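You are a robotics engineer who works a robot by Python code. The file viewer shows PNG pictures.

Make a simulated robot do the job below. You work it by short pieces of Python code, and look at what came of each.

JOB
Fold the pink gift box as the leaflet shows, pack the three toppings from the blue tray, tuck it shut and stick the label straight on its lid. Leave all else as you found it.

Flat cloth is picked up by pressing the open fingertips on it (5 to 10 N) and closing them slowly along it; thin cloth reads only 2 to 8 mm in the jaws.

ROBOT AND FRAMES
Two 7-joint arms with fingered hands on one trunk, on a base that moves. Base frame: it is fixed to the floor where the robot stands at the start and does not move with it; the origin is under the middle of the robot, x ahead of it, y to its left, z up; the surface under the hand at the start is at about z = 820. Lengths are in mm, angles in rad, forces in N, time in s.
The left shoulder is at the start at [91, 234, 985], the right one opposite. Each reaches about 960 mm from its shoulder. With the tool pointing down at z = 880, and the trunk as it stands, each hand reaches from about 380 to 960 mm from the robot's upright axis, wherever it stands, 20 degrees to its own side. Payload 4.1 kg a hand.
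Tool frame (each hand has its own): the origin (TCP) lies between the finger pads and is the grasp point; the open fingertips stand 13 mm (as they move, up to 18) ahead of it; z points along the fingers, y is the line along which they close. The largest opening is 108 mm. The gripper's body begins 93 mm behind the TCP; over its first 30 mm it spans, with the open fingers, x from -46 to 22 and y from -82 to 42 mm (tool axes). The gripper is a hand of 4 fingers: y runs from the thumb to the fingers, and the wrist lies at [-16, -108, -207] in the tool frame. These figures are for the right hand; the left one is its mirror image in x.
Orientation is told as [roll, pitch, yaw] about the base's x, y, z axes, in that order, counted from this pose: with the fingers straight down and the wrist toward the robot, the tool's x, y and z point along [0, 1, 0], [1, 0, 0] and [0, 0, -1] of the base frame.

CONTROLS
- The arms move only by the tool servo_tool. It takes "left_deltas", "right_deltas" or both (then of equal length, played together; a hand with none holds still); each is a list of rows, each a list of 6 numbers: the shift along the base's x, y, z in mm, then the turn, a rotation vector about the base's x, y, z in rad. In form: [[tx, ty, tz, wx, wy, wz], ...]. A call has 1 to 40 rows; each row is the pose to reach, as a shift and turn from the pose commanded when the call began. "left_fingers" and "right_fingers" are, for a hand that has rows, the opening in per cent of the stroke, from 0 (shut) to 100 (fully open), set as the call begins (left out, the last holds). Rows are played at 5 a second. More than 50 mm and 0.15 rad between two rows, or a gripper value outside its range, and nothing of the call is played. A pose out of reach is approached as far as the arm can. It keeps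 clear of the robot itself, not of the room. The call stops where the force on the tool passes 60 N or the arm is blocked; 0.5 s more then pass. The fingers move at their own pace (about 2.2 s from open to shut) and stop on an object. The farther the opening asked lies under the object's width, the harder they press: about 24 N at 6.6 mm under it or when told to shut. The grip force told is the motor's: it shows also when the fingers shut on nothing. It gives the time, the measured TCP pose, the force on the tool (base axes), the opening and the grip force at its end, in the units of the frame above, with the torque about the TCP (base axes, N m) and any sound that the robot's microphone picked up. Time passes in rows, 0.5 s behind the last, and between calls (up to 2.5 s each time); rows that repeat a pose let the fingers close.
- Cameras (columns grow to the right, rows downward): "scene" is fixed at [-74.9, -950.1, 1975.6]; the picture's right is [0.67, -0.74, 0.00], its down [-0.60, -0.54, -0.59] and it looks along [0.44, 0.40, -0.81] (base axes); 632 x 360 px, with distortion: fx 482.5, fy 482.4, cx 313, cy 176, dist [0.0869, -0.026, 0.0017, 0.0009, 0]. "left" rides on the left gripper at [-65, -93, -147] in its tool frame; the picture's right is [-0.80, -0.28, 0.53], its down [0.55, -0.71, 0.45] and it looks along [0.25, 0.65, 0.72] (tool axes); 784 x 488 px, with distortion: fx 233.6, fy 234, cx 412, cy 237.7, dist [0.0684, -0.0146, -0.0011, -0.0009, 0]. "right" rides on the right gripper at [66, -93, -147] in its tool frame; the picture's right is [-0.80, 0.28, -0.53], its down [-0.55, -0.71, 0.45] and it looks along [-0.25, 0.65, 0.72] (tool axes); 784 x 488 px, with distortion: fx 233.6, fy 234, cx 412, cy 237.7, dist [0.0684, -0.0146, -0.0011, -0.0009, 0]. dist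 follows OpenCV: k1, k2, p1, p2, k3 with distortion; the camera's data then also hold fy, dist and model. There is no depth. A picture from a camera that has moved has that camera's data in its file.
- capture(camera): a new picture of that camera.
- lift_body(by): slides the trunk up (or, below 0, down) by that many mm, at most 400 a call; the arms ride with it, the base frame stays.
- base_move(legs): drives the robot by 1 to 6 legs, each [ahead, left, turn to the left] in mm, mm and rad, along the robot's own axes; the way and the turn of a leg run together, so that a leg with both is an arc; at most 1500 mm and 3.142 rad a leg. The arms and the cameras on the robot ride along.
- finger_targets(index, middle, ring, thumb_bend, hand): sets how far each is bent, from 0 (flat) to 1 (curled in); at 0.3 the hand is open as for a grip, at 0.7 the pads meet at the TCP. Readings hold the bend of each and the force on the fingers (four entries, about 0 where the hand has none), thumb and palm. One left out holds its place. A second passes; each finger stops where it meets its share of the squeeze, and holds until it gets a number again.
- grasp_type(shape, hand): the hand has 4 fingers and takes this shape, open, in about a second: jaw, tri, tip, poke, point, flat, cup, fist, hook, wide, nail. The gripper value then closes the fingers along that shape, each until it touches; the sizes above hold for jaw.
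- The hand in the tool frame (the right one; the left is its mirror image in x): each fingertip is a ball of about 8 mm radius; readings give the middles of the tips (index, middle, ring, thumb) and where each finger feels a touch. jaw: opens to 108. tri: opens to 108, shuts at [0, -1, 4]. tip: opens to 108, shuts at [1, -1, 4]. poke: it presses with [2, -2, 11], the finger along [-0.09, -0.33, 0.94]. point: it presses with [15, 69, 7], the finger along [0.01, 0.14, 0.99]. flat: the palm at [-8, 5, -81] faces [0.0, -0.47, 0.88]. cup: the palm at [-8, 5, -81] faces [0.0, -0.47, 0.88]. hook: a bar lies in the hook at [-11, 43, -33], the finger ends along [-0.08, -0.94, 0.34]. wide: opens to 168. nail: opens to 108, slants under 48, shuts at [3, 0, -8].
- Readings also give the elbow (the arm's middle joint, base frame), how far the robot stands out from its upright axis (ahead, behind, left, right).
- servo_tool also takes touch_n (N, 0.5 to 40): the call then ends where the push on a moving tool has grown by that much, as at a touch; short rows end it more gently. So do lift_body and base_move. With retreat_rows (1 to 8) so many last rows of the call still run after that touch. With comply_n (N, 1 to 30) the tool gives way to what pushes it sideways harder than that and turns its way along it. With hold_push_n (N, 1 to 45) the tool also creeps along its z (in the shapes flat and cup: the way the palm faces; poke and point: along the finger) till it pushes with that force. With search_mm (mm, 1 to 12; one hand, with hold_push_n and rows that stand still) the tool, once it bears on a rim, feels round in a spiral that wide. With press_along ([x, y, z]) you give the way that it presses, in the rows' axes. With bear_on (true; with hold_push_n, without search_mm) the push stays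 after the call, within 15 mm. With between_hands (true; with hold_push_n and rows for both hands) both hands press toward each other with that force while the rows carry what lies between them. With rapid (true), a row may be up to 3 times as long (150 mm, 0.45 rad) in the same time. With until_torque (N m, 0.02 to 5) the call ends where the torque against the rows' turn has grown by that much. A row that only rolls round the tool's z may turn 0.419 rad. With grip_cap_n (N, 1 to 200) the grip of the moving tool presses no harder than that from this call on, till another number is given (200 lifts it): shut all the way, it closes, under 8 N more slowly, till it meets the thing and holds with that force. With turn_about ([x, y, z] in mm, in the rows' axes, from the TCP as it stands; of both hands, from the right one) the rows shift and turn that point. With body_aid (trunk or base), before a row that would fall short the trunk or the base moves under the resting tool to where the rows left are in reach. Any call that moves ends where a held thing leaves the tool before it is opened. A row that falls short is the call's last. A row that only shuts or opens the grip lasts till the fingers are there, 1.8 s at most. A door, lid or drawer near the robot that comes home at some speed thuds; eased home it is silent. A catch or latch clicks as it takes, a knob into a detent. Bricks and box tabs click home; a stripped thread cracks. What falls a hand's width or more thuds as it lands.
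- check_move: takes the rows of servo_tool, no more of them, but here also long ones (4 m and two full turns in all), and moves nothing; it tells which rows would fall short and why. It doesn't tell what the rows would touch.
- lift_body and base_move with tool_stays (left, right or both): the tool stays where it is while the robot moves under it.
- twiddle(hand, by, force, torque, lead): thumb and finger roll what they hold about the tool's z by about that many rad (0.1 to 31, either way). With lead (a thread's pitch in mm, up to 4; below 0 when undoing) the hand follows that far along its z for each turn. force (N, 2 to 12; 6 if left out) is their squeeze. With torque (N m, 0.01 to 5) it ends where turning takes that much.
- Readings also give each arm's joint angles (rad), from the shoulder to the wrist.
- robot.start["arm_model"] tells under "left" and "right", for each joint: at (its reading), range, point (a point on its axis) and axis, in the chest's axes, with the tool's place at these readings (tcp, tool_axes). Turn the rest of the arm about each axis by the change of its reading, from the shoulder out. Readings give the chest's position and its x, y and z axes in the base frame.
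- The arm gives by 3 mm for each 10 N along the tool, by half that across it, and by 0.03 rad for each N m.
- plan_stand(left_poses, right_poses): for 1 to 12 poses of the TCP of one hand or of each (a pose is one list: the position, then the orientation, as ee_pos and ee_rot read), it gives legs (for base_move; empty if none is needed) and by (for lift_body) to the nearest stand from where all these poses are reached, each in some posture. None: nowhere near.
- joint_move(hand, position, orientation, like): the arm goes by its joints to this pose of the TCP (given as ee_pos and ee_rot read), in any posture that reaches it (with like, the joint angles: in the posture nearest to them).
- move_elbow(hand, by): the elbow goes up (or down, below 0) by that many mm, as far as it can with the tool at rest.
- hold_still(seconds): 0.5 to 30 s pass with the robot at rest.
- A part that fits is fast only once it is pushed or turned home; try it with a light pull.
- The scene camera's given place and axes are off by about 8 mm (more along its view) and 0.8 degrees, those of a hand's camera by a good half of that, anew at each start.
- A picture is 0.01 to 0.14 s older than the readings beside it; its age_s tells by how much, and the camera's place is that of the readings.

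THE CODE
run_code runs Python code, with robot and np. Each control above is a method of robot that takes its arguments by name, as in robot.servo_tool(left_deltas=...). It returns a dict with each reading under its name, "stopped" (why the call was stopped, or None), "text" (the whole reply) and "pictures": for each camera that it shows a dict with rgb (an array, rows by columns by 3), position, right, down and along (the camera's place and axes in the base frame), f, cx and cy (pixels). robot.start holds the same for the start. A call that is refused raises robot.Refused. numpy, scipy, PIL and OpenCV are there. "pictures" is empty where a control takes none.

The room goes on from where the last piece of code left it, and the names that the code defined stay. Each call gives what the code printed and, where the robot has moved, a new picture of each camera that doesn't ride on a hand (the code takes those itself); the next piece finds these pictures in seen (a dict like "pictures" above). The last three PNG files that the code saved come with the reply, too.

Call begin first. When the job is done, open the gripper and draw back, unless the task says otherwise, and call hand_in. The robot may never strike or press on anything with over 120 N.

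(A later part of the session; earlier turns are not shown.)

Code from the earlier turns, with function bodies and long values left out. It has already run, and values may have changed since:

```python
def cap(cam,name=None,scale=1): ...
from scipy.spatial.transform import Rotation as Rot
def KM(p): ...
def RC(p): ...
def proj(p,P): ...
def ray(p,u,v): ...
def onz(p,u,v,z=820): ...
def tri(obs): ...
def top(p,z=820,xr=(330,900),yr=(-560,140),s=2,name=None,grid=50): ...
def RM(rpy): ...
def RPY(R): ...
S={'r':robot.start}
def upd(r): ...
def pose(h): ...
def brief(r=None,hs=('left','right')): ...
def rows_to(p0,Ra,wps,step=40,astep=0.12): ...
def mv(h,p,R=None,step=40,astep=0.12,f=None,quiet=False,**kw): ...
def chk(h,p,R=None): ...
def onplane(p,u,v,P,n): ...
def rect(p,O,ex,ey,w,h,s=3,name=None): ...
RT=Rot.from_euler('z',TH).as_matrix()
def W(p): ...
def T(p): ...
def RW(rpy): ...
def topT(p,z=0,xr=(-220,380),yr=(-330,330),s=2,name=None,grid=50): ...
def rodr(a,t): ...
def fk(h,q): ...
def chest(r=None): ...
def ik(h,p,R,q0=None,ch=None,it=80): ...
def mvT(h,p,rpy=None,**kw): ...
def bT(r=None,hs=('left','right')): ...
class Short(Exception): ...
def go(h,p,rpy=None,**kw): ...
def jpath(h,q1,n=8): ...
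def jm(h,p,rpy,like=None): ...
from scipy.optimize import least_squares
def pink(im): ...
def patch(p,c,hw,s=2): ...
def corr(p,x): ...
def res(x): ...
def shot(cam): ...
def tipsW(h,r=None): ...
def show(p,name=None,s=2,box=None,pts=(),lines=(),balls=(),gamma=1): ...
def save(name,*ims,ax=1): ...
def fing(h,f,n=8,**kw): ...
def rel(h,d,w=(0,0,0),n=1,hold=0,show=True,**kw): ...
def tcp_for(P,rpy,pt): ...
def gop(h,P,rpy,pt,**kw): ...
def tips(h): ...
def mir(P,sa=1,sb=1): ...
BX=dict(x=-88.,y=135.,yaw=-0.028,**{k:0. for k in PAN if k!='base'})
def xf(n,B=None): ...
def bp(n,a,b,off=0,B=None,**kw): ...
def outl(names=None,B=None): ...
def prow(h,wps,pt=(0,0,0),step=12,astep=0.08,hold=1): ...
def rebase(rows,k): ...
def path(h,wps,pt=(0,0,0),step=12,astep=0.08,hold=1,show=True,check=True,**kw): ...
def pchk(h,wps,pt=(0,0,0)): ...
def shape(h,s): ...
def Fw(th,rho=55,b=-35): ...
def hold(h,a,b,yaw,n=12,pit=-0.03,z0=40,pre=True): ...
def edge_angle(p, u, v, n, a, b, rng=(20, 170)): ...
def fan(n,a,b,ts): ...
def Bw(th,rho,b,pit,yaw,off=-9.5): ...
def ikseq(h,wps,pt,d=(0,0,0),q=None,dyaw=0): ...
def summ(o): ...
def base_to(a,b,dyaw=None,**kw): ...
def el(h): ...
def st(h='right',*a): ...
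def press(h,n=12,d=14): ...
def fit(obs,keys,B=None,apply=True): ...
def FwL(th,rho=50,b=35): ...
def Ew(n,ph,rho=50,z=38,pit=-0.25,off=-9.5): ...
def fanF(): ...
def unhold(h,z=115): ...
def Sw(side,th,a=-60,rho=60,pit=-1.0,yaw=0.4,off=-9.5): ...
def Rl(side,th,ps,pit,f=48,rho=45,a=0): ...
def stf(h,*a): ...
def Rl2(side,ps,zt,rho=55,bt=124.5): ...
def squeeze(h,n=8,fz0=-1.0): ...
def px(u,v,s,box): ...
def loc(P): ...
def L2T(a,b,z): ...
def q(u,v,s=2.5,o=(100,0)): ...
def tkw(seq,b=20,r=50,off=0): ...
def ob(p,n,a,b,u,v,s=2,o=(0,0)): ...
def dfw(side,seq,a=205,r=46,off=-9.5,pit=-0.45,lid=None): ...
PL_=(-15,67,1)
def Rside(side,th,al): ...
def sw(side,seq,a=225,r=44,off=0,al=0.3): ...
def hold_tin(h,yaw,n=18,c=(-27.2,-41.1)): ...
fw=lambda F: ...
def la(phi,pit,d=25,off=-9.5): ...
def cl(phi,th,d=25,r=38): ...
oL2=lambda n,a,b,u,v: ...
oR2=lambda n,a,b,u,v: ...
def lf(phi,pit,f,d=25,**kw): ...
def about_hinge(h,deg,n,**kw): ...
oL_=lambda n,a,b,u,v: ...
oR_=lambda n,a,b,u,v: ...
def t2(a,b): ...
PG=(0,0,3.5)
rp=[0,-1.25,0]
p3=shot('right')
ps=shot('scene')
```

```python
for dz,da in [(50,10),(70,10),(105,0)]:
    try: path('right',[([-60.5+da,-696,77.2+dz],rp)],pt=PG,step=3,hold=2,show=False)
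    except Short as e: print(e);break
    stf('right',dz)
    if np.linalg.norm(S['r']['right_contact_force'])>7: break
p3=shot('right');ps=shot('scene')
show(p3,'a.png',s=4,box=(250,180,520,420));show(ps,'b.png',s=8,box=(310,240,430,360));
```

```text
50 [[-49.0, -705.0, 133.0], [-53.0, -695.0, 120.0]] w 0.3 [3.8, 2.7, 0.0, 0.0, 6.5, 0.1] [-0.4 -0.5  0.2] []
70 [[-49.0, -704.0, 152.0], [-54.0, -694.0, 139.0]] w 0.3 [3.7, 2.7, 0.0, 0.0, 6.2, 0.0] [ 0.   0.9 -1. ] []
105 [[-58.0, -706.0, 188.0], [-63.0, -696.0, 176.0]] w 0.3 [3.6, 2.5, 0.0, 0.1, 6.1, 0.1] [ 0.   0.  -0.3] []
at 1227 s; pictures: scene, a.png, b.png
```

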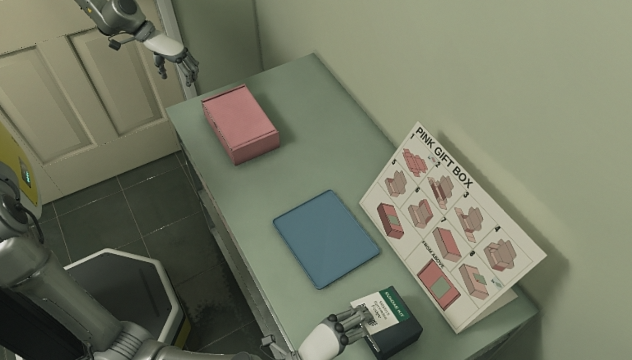

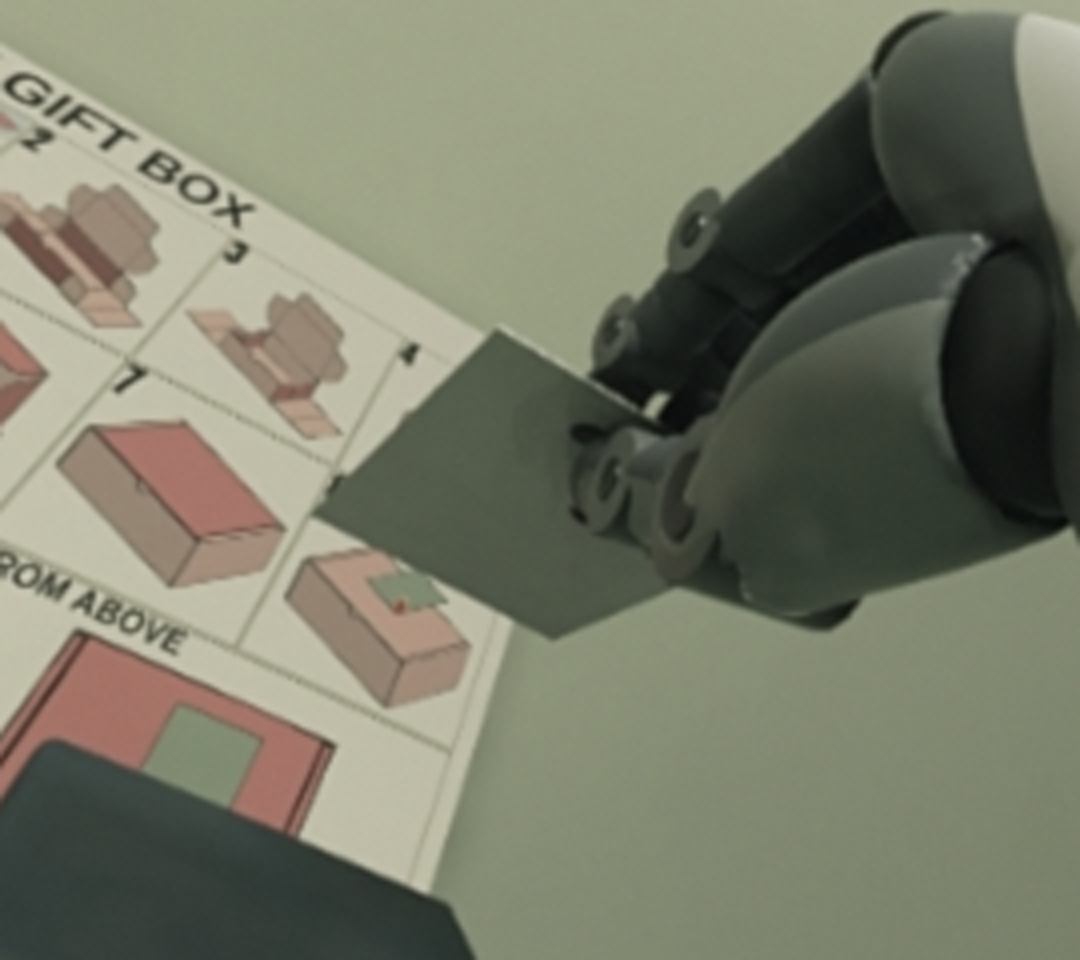

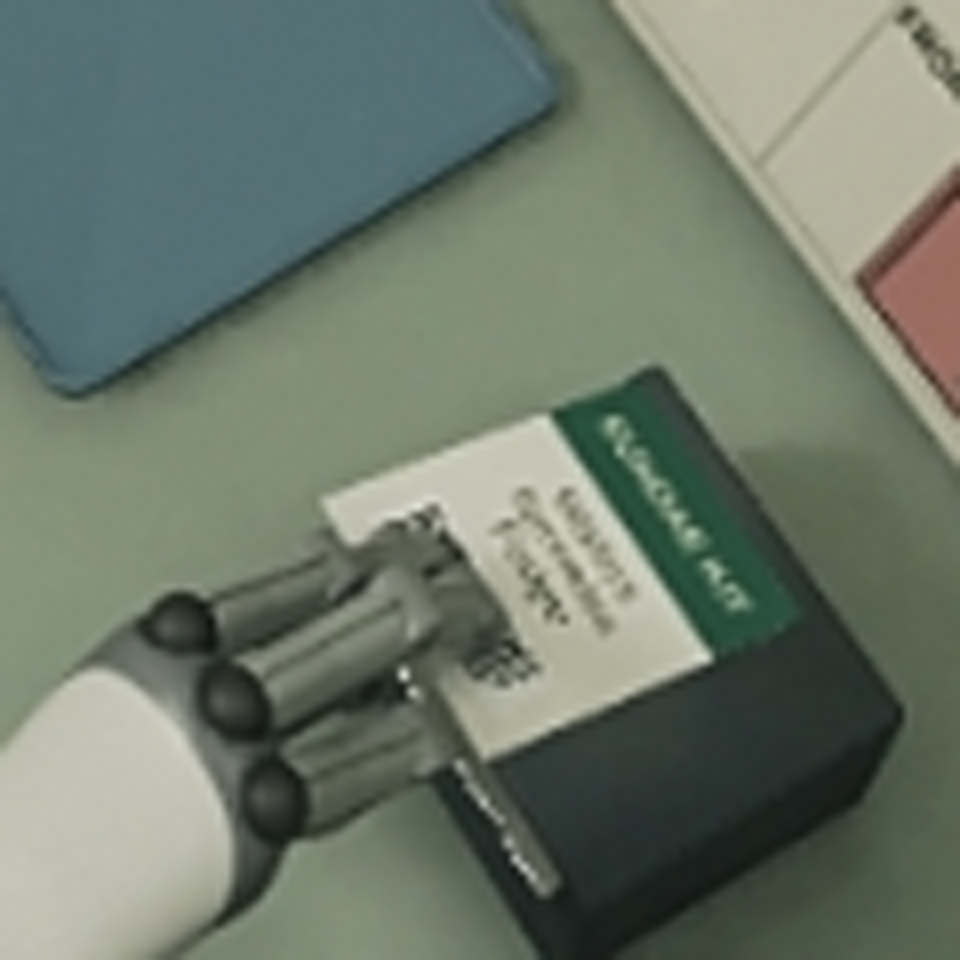

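```python
LW,LL=76.2,114.3
LC={'NL':(0,LW/2,0),'NR':(0,-LW/2,0),'FR':(LL,-LW/2,0),'FL':(LL,LW/2,0),'GL':(LL-36,LW/2,0),'GR':(LL-36,-LW/2,0)}
def labfit(obs,x0):
    def f(x):
        R=Rot.from_euler('xyz',x[3:]).as_matrix()
        return np.concatenate([wt*(proj(p,W(x[:3]+R@np.array(LC[k])))-np.array(uv)) for p,k,uv,wt in obs])
    so=least_squares(f,x0,x_scale=[1,1,1,.01,.01,.01]);print('label',so.x.round(3),'res',so.fun.round(1));return so.x
o3=lambda k,u,v:(p3,k,px(u,v,4,(250,180)),1)
os_=lambda k,u,v:(ps,k,px(u,v,8,(310,240)),0.7)
xl=labfit([o3('NL',497,329),o3('FL',312,517),o3('FR',554,639),os_('NL',321,499),os_('NR',487,765),os_('FL',637,374),os_('FR',803,610)],[-73,-697,186,0,0.35,0])
def lab_in_tool(x):
    P,R_=pose('right');R_=RT.T@R_;return R_.T@(x[:3]-T(P)),R_.T@Rot.from_euler('xyz',x[3:]).as_matrix()
lp,lR=lab_in_tool(xl);print(lp.round(1),Rot.from_matrix(lR).as_rotvec())
wp=[([-90,-600,190],rp),([-90,-350,190],rp),([-70,23,180],rp)]
pchk('right',wp,PG)
path('right',wp[:2],pt=PG,step=15,hold=0);print(S['r']['right_joint angles'])
path('right',wp[2:],pt=PG,step=12,hold=3);print(S['r']['right_joint angles'],el('right'));st('right')
p3=shot('right');pL=shot('left')
save('a.png',show(p3,s=3,box=(150,130,520,460)),show(pL,s=3,box=(350,70,640,400)))
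```

```text
label [ -73.8  -696.88  189.83   -0.02    0.38   -0.01] res [-0.3 -0.3 -1.  -0.6  0.2 -0.1  0.3  1.   0.4  0.6  0.5  1.1  0.8  1.5]
[  0.5   1.9 -11.7] [-1.17 -1.17 -1.26]
every row is in reach
right fingertips at the last pose, as now bent (base frame): [[476.0, -104.0, 1005.0], [471.0, -121.0, 1005.0], [394.0, -115.0, 1019.0], [469.0, -110.0, 993.0]]
t 1233.3 right [ -93.6 -349.7  190.3] [-0.014, -1.251, 0.016] F [-0.4 -0.5 -0.2] w 0.3 gf 8.1 ff [3.6, 2.6, 0.0, 0.0, 6.1, 0.1] 
[-0.054, -0.031, 0.159, 2.3, 0.485, -0.384, -0.421]
t 1242.3 right [-72.7  22.9 182. ] [-0.016, -1.251, 0.017] F [-0.5  0.6 -0.2] w 0.3 gf 7.9 ff [3.1, 2.4, 0.0, 0.0, 5.5, 0.0] 
[0.365, 0.098, -0.878, 1.702, -1.45, -0.99, 1.47] [-459. -266.   29.]
[-67.  32. 186.] [3.1, 2.4, 0.0, 0.0, 5.5, 0.0] [-0.5  0.6 -0.2] [[8.7, 0.7, 3.8], [-8.9, 0.1, 2.5], None, [0.8, -1.6, 3.5]] el [-459. -266.   29.]
at 1242 s; pictures: scene, a.png
```

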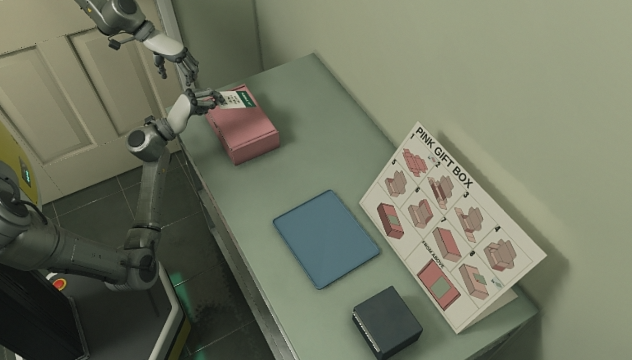

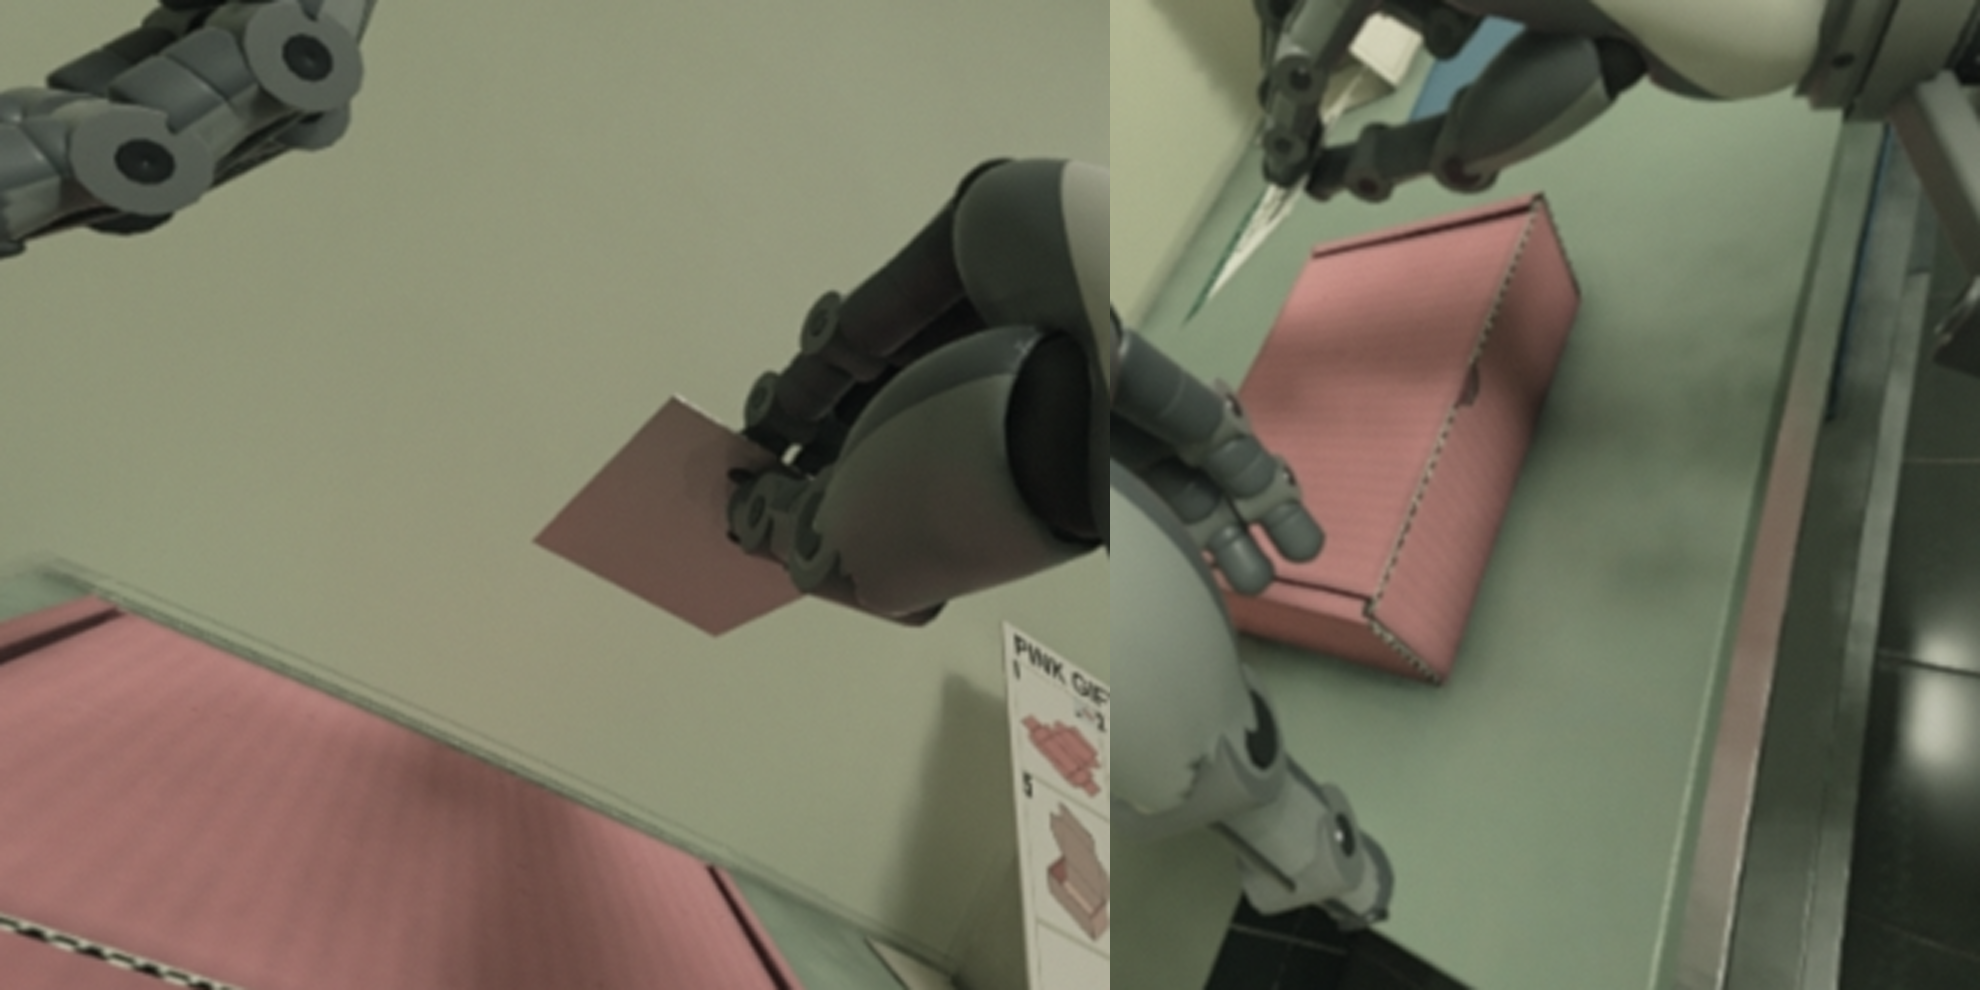

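```python
P=T(pose('right')[0])
for nm,u,v in [('tip',1325,175),('IP low',1372,203),('MCP low',1470,193),('MCP c',1468,165),('meta low',1600,112),('palm low',1740,100)]:
    uu,vv=px(u-1110,v,3,(350,70));d=RT.T@ray(pL,uu,vv);c=T(pL['position']);X=c+d*((P[1]-3-c[1])/d[1]);print(nm,(X-P).round(1))
path('left',[([-100,250,170],[0,-0.1,-1.0])],step=20,astep=0.1,hold=0,show=False)
shape('left','point')
path('left',[([20,200,170],[0,-0.2,-1.4]),([55,135,135],[0,-0.2,-1.45])],pt=PL_,step=20,astep=0.1,hold=3);print(el('left'))
def lab_pose(far,slope,yaw,roll=0):
    R=Rot.from_euler('xyz',[roll,slope,yaw]).as_matrix();o=np.array(far)-R@np.array([LL,0,0])
    Rt=R@lR.T;return (o-Rt@lp,Rt)
tgt=np.array(L2T(LL/2,-19.5,73.5));print(tgt)
path('right',[lab_pose(tgt+[0,0,22],0.38,BX['yaw'])],step=8,hold=4);st('right')
p3=shot('right');pL=shot('left')
def lab_outl():
    P,R_=pose('right');return [P+(lp+np.array([LC[k] for k in('NL','NR','FR','FL','NL')])@lR.T)@R_.T]
def tgt_outl(z=73): return [W(np.array([L2T(a,b,z) for a,b in [(-57,18.6),(-57,-57.6),(57,-57.6),(57,18.6),(-57,18.6)]]))]
show(pL,'a.png',s=4,box=(330,60,680,360),lines=lab_outl()+tgt_outl()+outl(['oL','oR','F']));show(p3,'b.png',s=3,box=(100,130,560,488),lines=lab_outl()+tgt_outl()+outl(['oL','oR','F']));
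```

```text
tip [  3.7  -3.  -11.1]
IP low [ -8.7  -3.  -27.6]
MCP low [-47.4  -3.  -34.2]
MCP c [-51.1  -3.  -23.8]
meta low [-95.   -3.  -19.8]
palm low [-128.3   -3.   -28.7]
t 1249.3 left [ 62.1 200.  123. ] [-0.003, -0.204, -1.452] F [ 0.5 -0.3 -0.1] w 103.6 gf 0.0 ff [0.0, 0.1, 0.0, 0.0, 0.0, 0.0] 
[-259.  392.  419.]
[38.84 22.43 73.5 ]
t 1252.0 right [-55.5  22.1 130.7] [0.07, -1.247, -0.066] F [-0.4 -0.   0. ] w 0.3 gf 8.4 ff [3.4, 2.5, 0.0, 0.0, 6.0, 0.0] 
[-50.  31. 134.] [3.4, 2.5, 0.0, 0.0, 6.0, 0.0] [-0.4 -0.   0. ] [[8.9, 0.4, 4.2], [-8.5, 0.1, 3.3], None, [0.8, -0.5, 1.4]] el [-459. -275.   29.]
at 1252 s; pictures: scene, a.png, b.png
```

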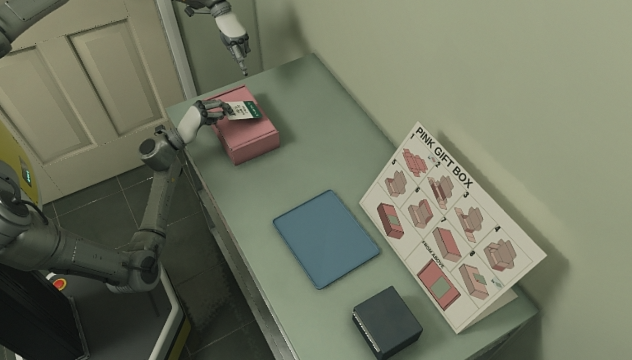

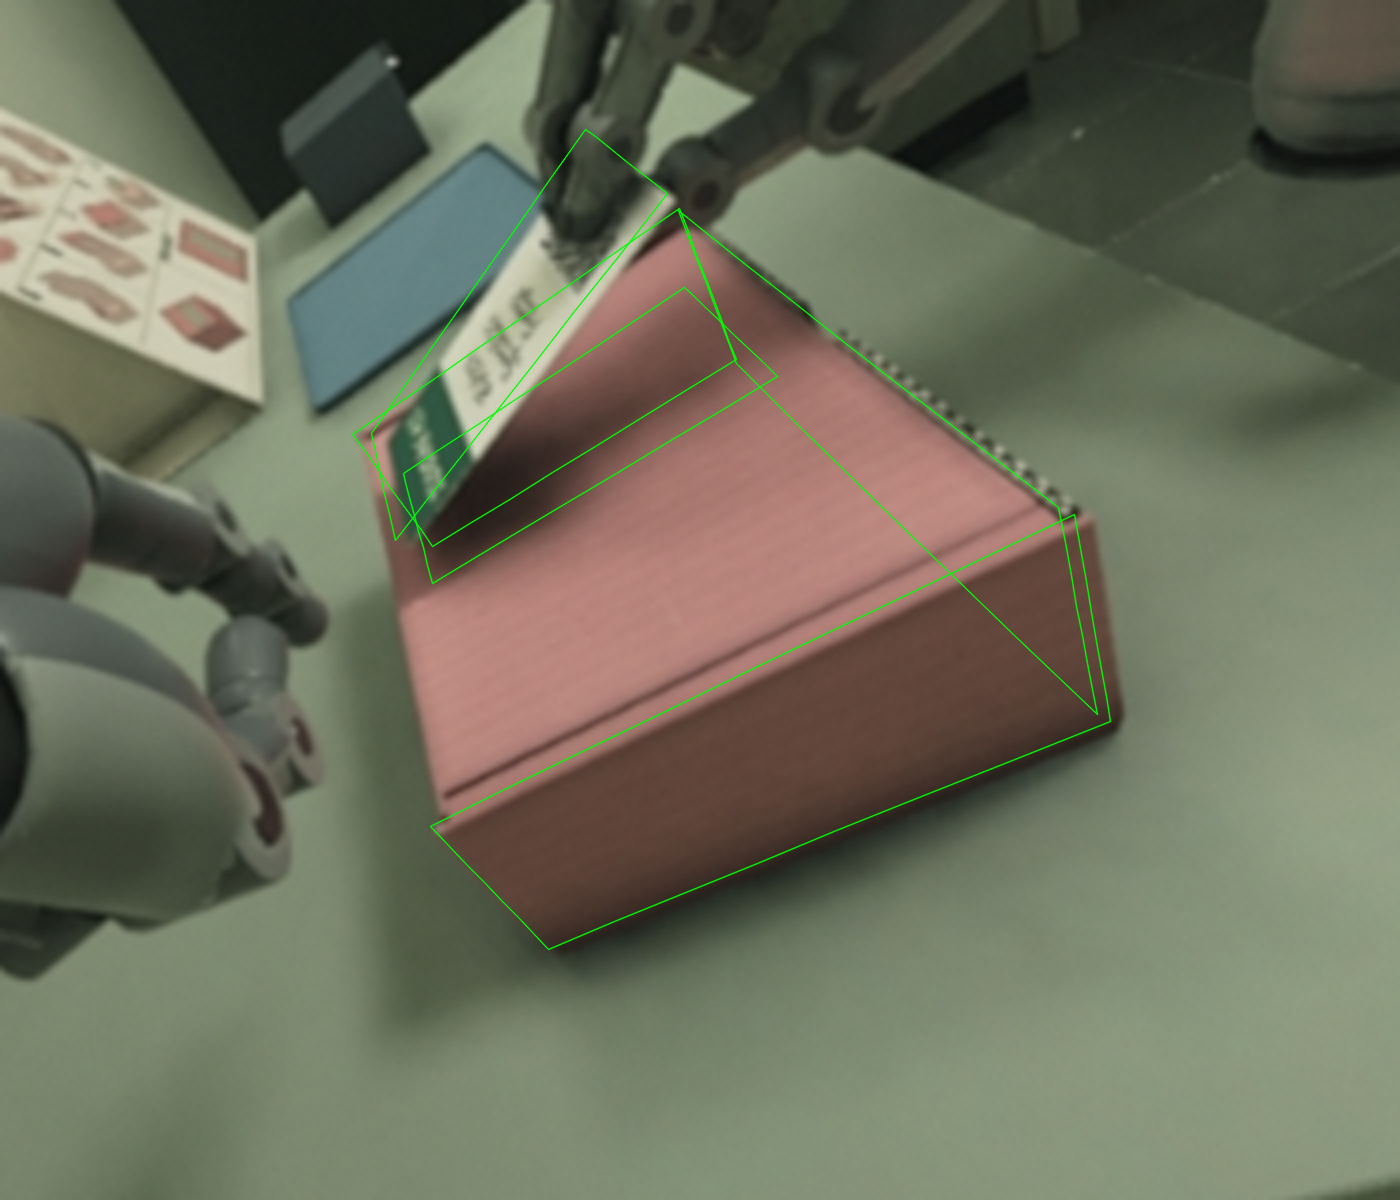

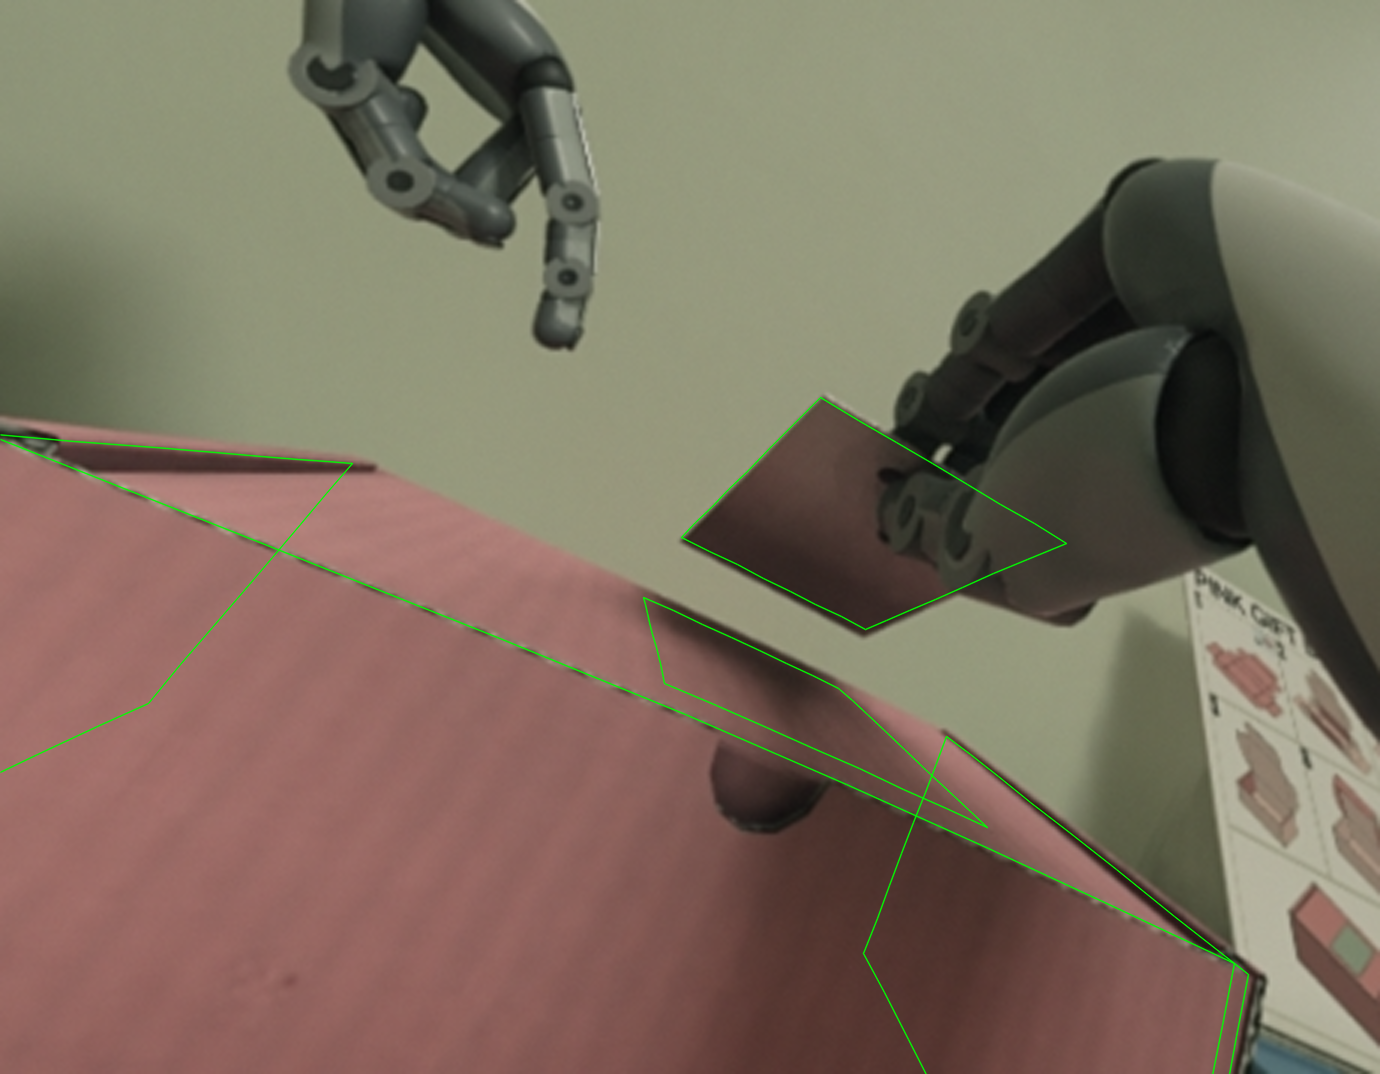

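```python
ps=shot('scene');show(ps,'a.png',s=10,box=(190,70,300,175))
def joint(obs,xl0):
    cams=list({id(o[0]):o[0] for o in obs}.values())
    def f(x):
        b=x[:3];Rb=Rot.from_euler('z',b[2]).as_matrix();Rl=Rot.from_euler('xyz',x[6:9]).as_matrix();res=[]
        cs={id(c):corr(c,x[9+6*i:15+6*i]) for i,c in enumerate(cams)}
        for p,k,uv,wt in obs:
            X=x[3:6]+Rl@np.array(LC[k]) if isinstance(k,str) else np.array([b[0],b[1],0])+Rb@np.array(k,float)
            res.append(wt*(proj(cs[id(p)],W(X))-np.array(uv)))
        for i,c in enumerate(cams):
            res.append(x[9+6*i:15+6*i]/np.array([2.5]*3+[0.01]*3)*0.6)
        return np.concatenate(res)
    so=least_squares(f,np.r_[BX['x'],BX['y'],BX['yaw'],xl0,np.zeros(6*len(cams))],x_scale=[1,1,.01,1,1,1,.01,.01,.01]+[1,1,1,.01,.01,.01]*len(cams))
    x=so.x;print('box',x[:3].round(3),'label',x[3:9].round(3));print('res',so.fun[:2*len(obs)].round(1));print('cams',x[9:].round(3))
    Rb=Rot.from_euler('z',x[2]).as_matrix();Rl=Rot.from_euler('xyz',x[6:9]).as_matrix()
    for k in('FL','FR','NL','NR'): print(k,((x[3:6]+Rl@np.array(LC[k])-[x[0],x[1],0])@Rb).round(1))
    print('rel yaw',round(x[8]-x[2],4))
    return x
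l_=lambda k,u,v,w=1:(pL,k,px(u,v,4,(330,60)),w)
r_=lambda k,u,v,w=1:(p3,k,px(u,v,3,(100,130)),w)
ob1=[l_((-75,116.5,73),1095,517),l_((75,116.5,73),438,831),l_((-75,116.5,0),1123,722),l_((75,116.5,0),553,952),l_((75,-116.5,73),358,437),l_((-75,0,72),826,326,0.5),
 l_('FL',415,548,0.7),l_('FR',390,438),l_('NL',676,203),l_('GL',472,459,0.3),l_('GR',440,371,0.3),
 r_('NL',823,395),r_('FL',683,541),r_('FR',866,636),r_((-75,-116.5,73),1265,978),r_((75,-116.5,73),947,730,0.7),r_((73,107.5,73),375,464,0.5),r_((-75,0,72),771,763,0.7)]
x1=joint(ob1,[-68,22,138,0,0.38,0])
```

```text
box [-21.53  41.3   -0.  ] label [-69.24  21.38 134.8    0.01   0.4   -0.02]
res [-1.1 -0.4  0.6 -0.8  0.2  1.8  1.7  0.8 -0.1 -0.6 -0.5 -0.8 -1.  -0.5 -0.6  0.4  0.2 -0.2  0.6 -0.3  0.4 -1.  -0.  -0.  -0.8  0.1  0.5  0.4 -0.4  0.1  1.1
  0.  -0.2 -0.2  0.4 -0.3]
cams [ 0.1  -0.55 -1.31 -0.   -0.    0.01  0.56 -0.25  1.17  0.01  0.    0.01]
FL [58.3 16.5 90.5]
FR [ 56.7 -59.7  89.6]
NL [-46.9  18.1 135.3]
NR [-48.4 -58.1 134.3]
rel yaw -0.0149
at 1252 s; pictures: a.png
```

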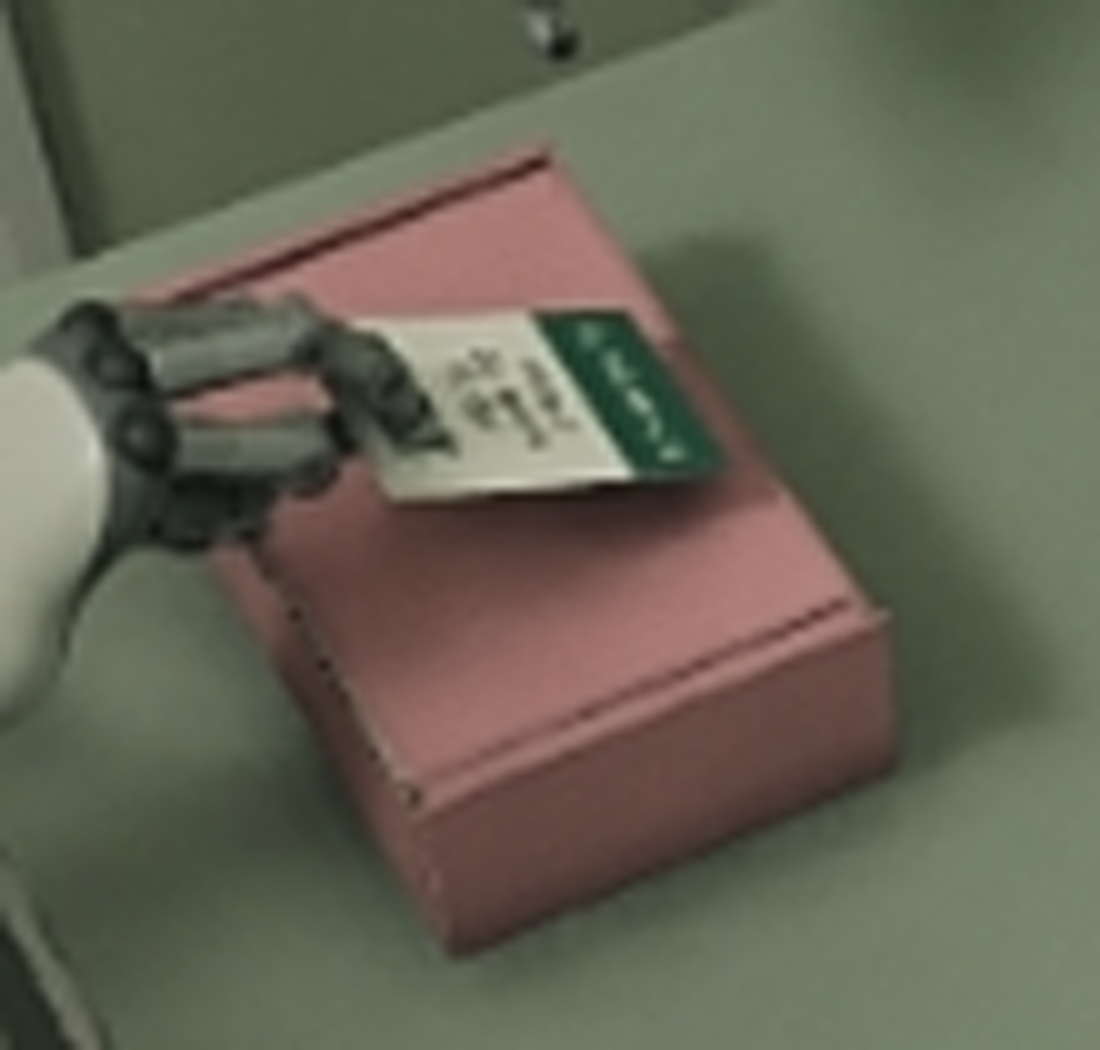

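```python
s_=lambda k,u,v,w=1:(ps,k,px(u,v,10,(190,70)),w)
ob2=ob1+[s_((75,116.5,73),552,143),s_((75,-116.5,73),888,615),s_((-75,-116.5,73),415,815),s_((-75,-116.5,0),456,958),s_((75,-116.5,0),898,768),s_('FL',632,311),s_('FR',727,473),s_('NR',392,503),s_('GL',533,313,0.3),s_('GR',636,481,0.3)]
x1=joint(ob2,[-68,22,138,0,0.38,0])
BX.update(x=x1[0],y=x1[1],yaw=x1[2])
lp,lR=lab_in_tool(x1[3:9]);print(lp.round(1))
tgt=np.array(L2T(LL/2,-19.5,73.5))
path('right',[lab_pose(tgt+[0,0,4.5],0.35,BX['yaw'])],step=2.5,astep=0.015,hold=5);st('right')
p3=shot('right');pL=shot('left');ps=shot('scene')
show(pL,'a.png',s=4,box=(330,60,680,360));show(p3,'b.png',s=3,box=(100,130,560,488));show(ps,'c.png',s=10,box=(190,70,300,175));
```

```text
box [-21.41  41.68  -0.  ] label [-69.33  21.89 134.76   0.01   0.4   -0.02]
res [-1.1 -0.4  0.5 -0.7  0.2  1.8  1.7  0.8 -0.1 -0.6 -0.5 -0.9 -1.  -0.5 -0.6  0.4  0.3 -0.3  0.6 -0.3  0.4 -1.  -0.1 -0.1 -0.8  0.   0.5  0.4 -0.4  0.1  1.1
  0.  -0.2 -0.2  0.4 -0.3 -0.5 -0.8 -0.3  0.   0.4 -0.3 -0.3  0.7  0.   0.3 -0.1  0.   1.1  0.3 -0.2 -0.2 -0.2  0.1 -0.1  0.1]
cams [ 0.04 -0.34 -1.52 -0.   -0.    0.01  0.14 -0.5   1.09  0.01  0.    0.01  0.29  0.4  -0.73  0.    0.   -0.  ]
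FL [58.1 16.6 90.6]
FR [ 56.6 -59.6  89.6]
NL [-47.1  18.2 135.3]
NR [-48.6 -58.  134.3]
rel yaw -0.0145
[ -0.1  -0.5 -14.4]
t 1254.9 right [-59.4  23.9 113.9] [0.035, -1.295, -0.015] F [ 0.5 -0.9  0.2] w 0.3 gf 7.9 ff [3.7, 2.7, 0.1, 0.1, 6.2, 0.1] 
[-54.  33. 118.] [3.7, 2.7, 0.1, 0.1, 6.2, 0.1] [ 0.5 -0.9  0.2] [[9.1, -0.1, 4.0], [-9.3, -0.4, 3.1], None, [1.0, -1.0, 2.8]] el [-458. -280.   30.]
at 1255 s; pictures: scene, a.png, b.png, c.png
```

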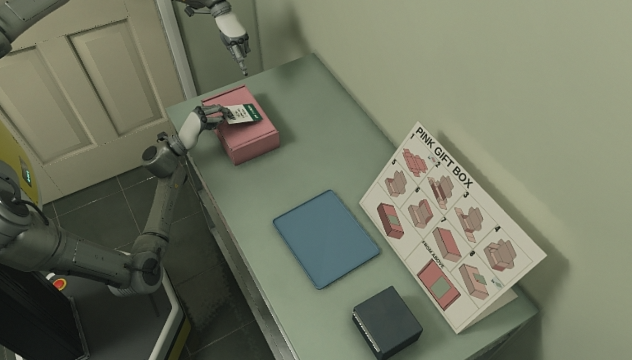

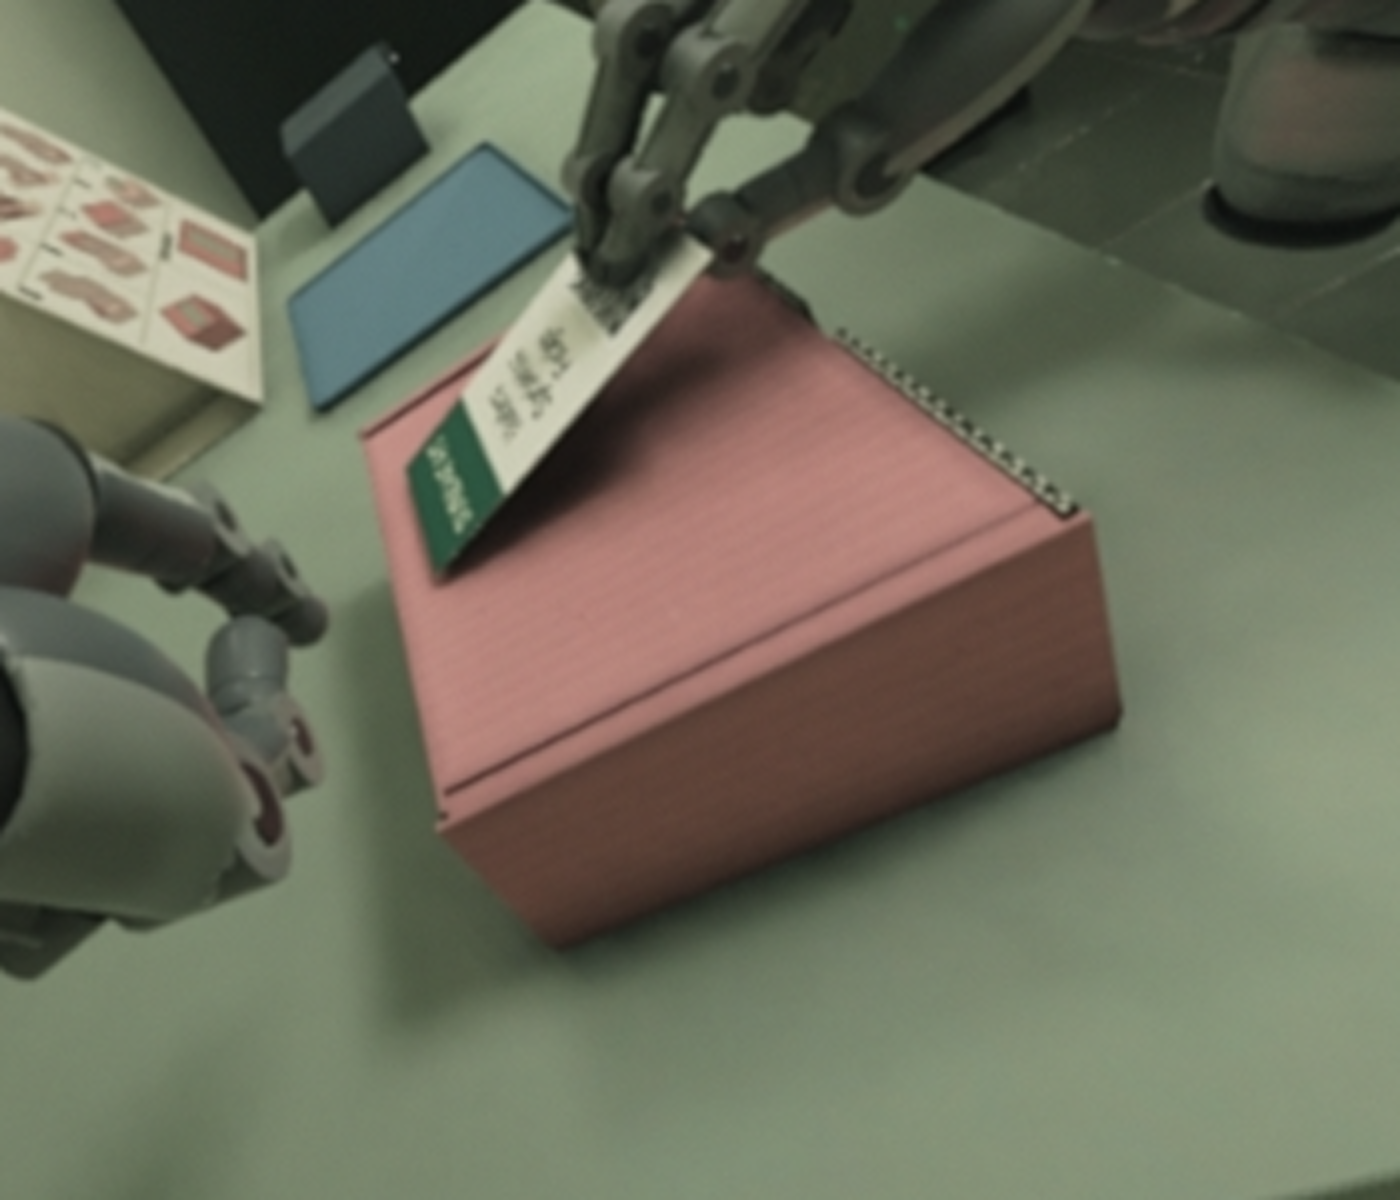

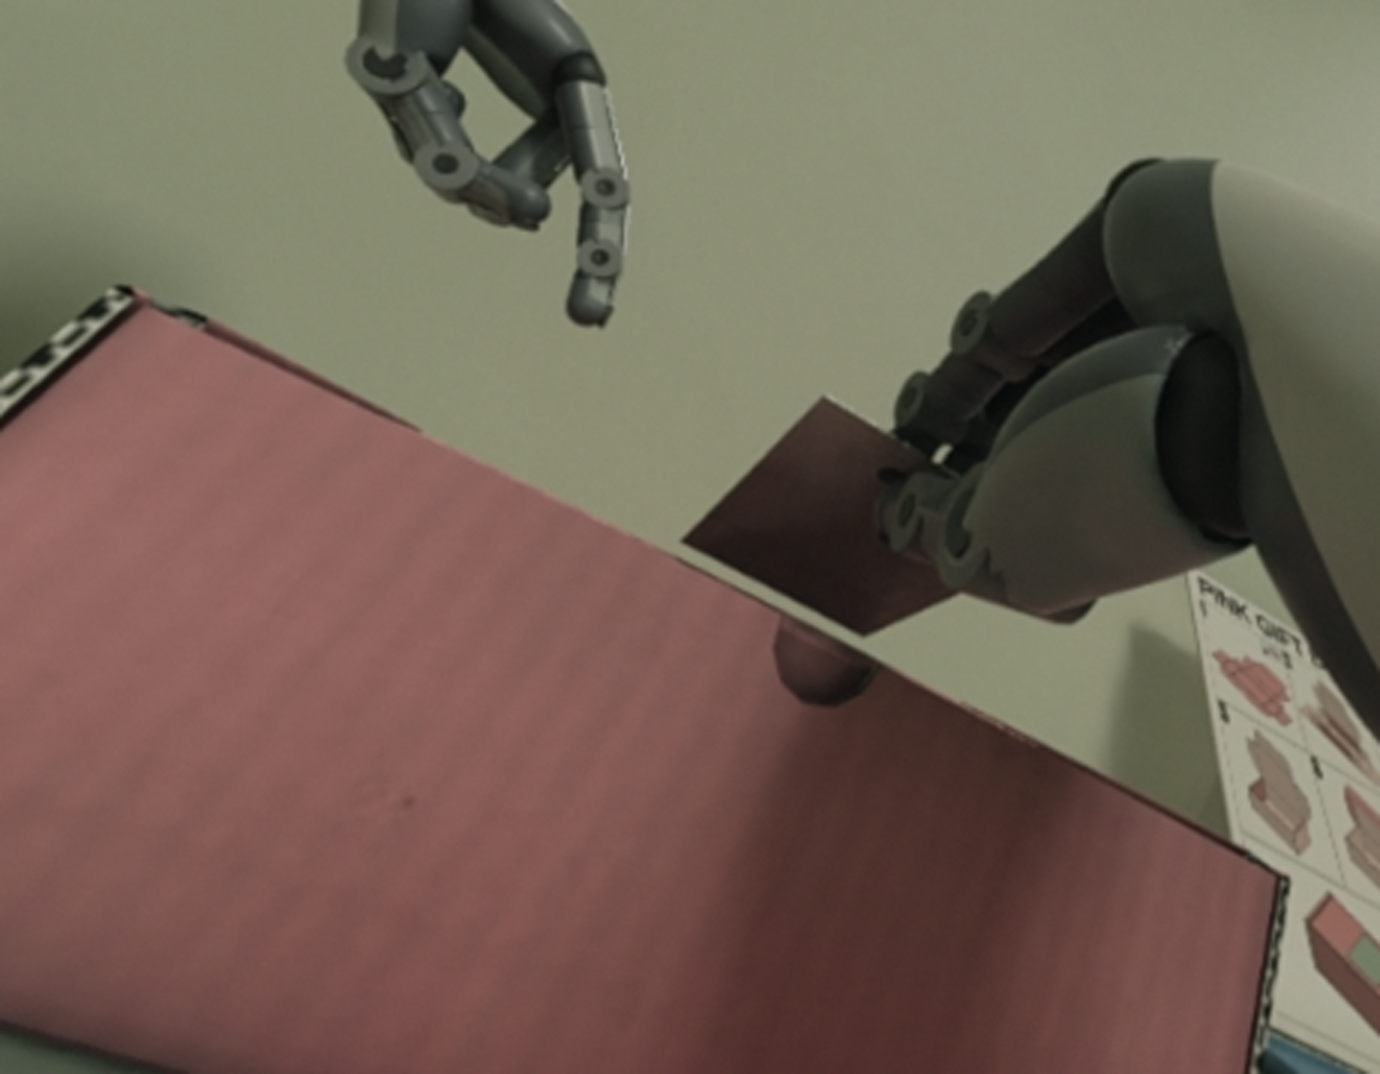

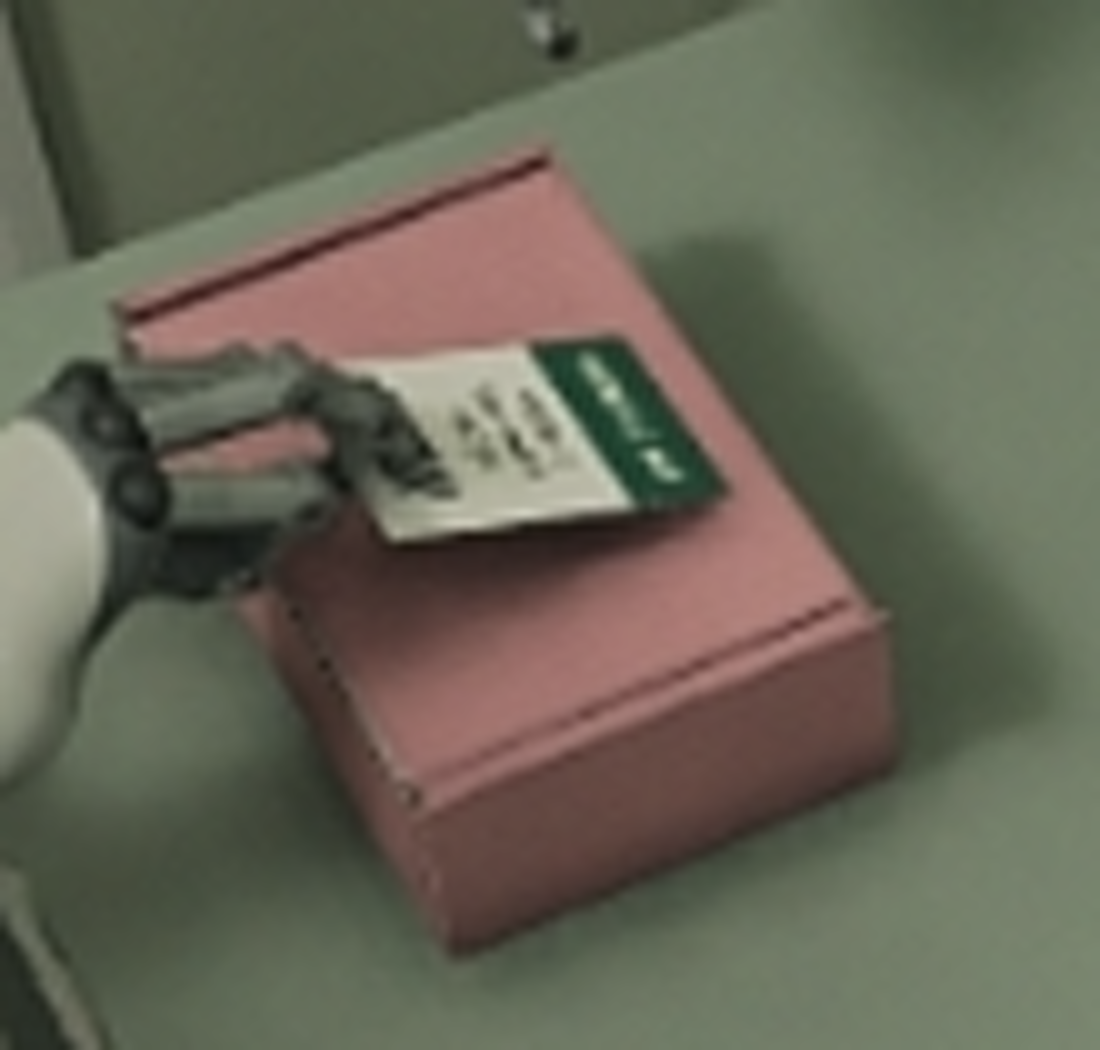

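```python
ob3=[l_((-75,116.5,73),1093,517),l_((75,116.5,73),438,831),l_((-75,116.5,0),1123,722),l_((75,116.5,0),553,952),l_((75,-116.5,73),360,437),l_((-75,0,72),826,326,0.5),
 l_('FL',440,579),l_('FR',405,468),l_('NL',713,255),
 r_('NL',824,396),r_('FL',682,541),r_('FR',864,636),r_((-75,-116.5,73),1289,878),r_((-75,116.5,73),120,284),r_((-75,0,72),829,638,0.7),
 s_((75,116.5,73),552,143),s_((-75,116.5,73),110,303),s_((75,-116.5,73),888,615),s_((-75,-116.5,73),415,815),s_((-75,-116.5,0),456,958),s_((75,-116.5,0),898,768),s_('FL',623,333),s_('FR',728,493),s_('NR',392,546)]
x2=joint(ob3,[-70,22,118,0,0.35,0])
print(lab_in_tool(x2[3:9])[0].round(1))
Rl=Rot.from_euler('xyz',x2[6:9]).as_matrix()
print('edge yaw',np.arctan2(*((Rl@[0,1,0])[[0,1]]))*-1-x2[2])
```

```text
box [-20.16  42.22  -0.01] label [-70.71  23.75 116.89   0.     0.36   0.01]
res [-1.  -0.6  0.1 -0.7  0.3  1.6  1.6  0.6 -0.5 -0.9 -0.5 -1.1 -0.6 -0.4 -0.1  0.5  0.7  0.2  0.3 -0.3 -0.6 -0.   0.6  0.2 -0.1 -0.   0.   0.1 -0.1 -0.  -0.4
 -0.8 -0.2 -0.1 -0.4  0.1  0.4 -0.3 -0.3  0.7  0.   0.4 -0.   0.3  0.9  0.2  0.1 -0.4]
cams [-0.52 -0.25 -0.97 -0.    0.    0.   -0.59  0.69 -0.41  0.    0.01  0.    0.33  0.28 -0.73  0.    0.   -0.01]
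FL [56.  21.2 77. ]
FR [ 57.4 -55.   77. ]
NL [-51.1  19.2 116.9]
NR [-49.7 -57.  116.9]
rel yaw 0.0186
[  0.1  -0.2 -11.7]
edge yaw 0.018591696265194274
at 1255 s; pictures: none, as the robot has not moved
```

```python
def lab_now():
    P,R_=pose('right');R_=RT.T@R_;return T(P)+R_@lp2,R_@lR2
lp2,lR2=lab_in_tool(x2[3:9])
o_,Rl=lab_now();far=o_+Rl@[LL,0,0];P=T(pose('right')[0]);print(far.round(1))
def about_far(d,w,n):
    o_,Rl=lab_now();far=o_+Rl@[LL,0,0];P=T(pose('right')[0])
    return rel('right',d,w,n=n,hold=3,turn_about=[float(x) for x in RT@(far-P)])
about_far([0.4,-1.9,0],[0,-0.04,-0.009],5)
rel('right',[0,0,-4.0],n=5,hold=3);st('right')
o_,Rl=lab_now();far=o_+Rl@[LL,0,0];print(far.round(1),Rot.from_matrix(Rl).as_euler('xyz').round(3))
p3=shot('right');pL=shot('left')
save('a.png',show(pL,s=4,box=(380,80,620,280)),show(p3,s=4,box=(280,200,530,400)))
```

```text
[36.4 24.8 77. ]
t 1257.0 right [-58.7  22.1 109.7] [0.052, -1.335, -0.033] F [-0.3 -0.6  0.7] w 0.3 gf 7.9 ff [3.3, 2.5, 0.0, 0.1, 5.9, 0.0] 
t 1259.1 right [-59.8  23.4 105.4] [0.052, -1.335, -0.033] F [ 0.4  0.3 -0.6] w 0.3 gf 8.1 ff [3.6, 2.6, 0.1, 0.0, 6.3, 0.1] 
[-55.  32. 109.] [3.6, 2.6, 0.1, 0.0, 6.3, 0.1] [ 0.4  0.3 -0.6] [[9.4, 1.1, 3.8], [-10.3, 0.3, 3.4], None, [1.2, -1.1, 3.7]] el [-453. -285.   32.]
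[37.3 24.3 72.3] [0.   0.32 0.01]
at 1259 s; pictures: scene, a.png
```

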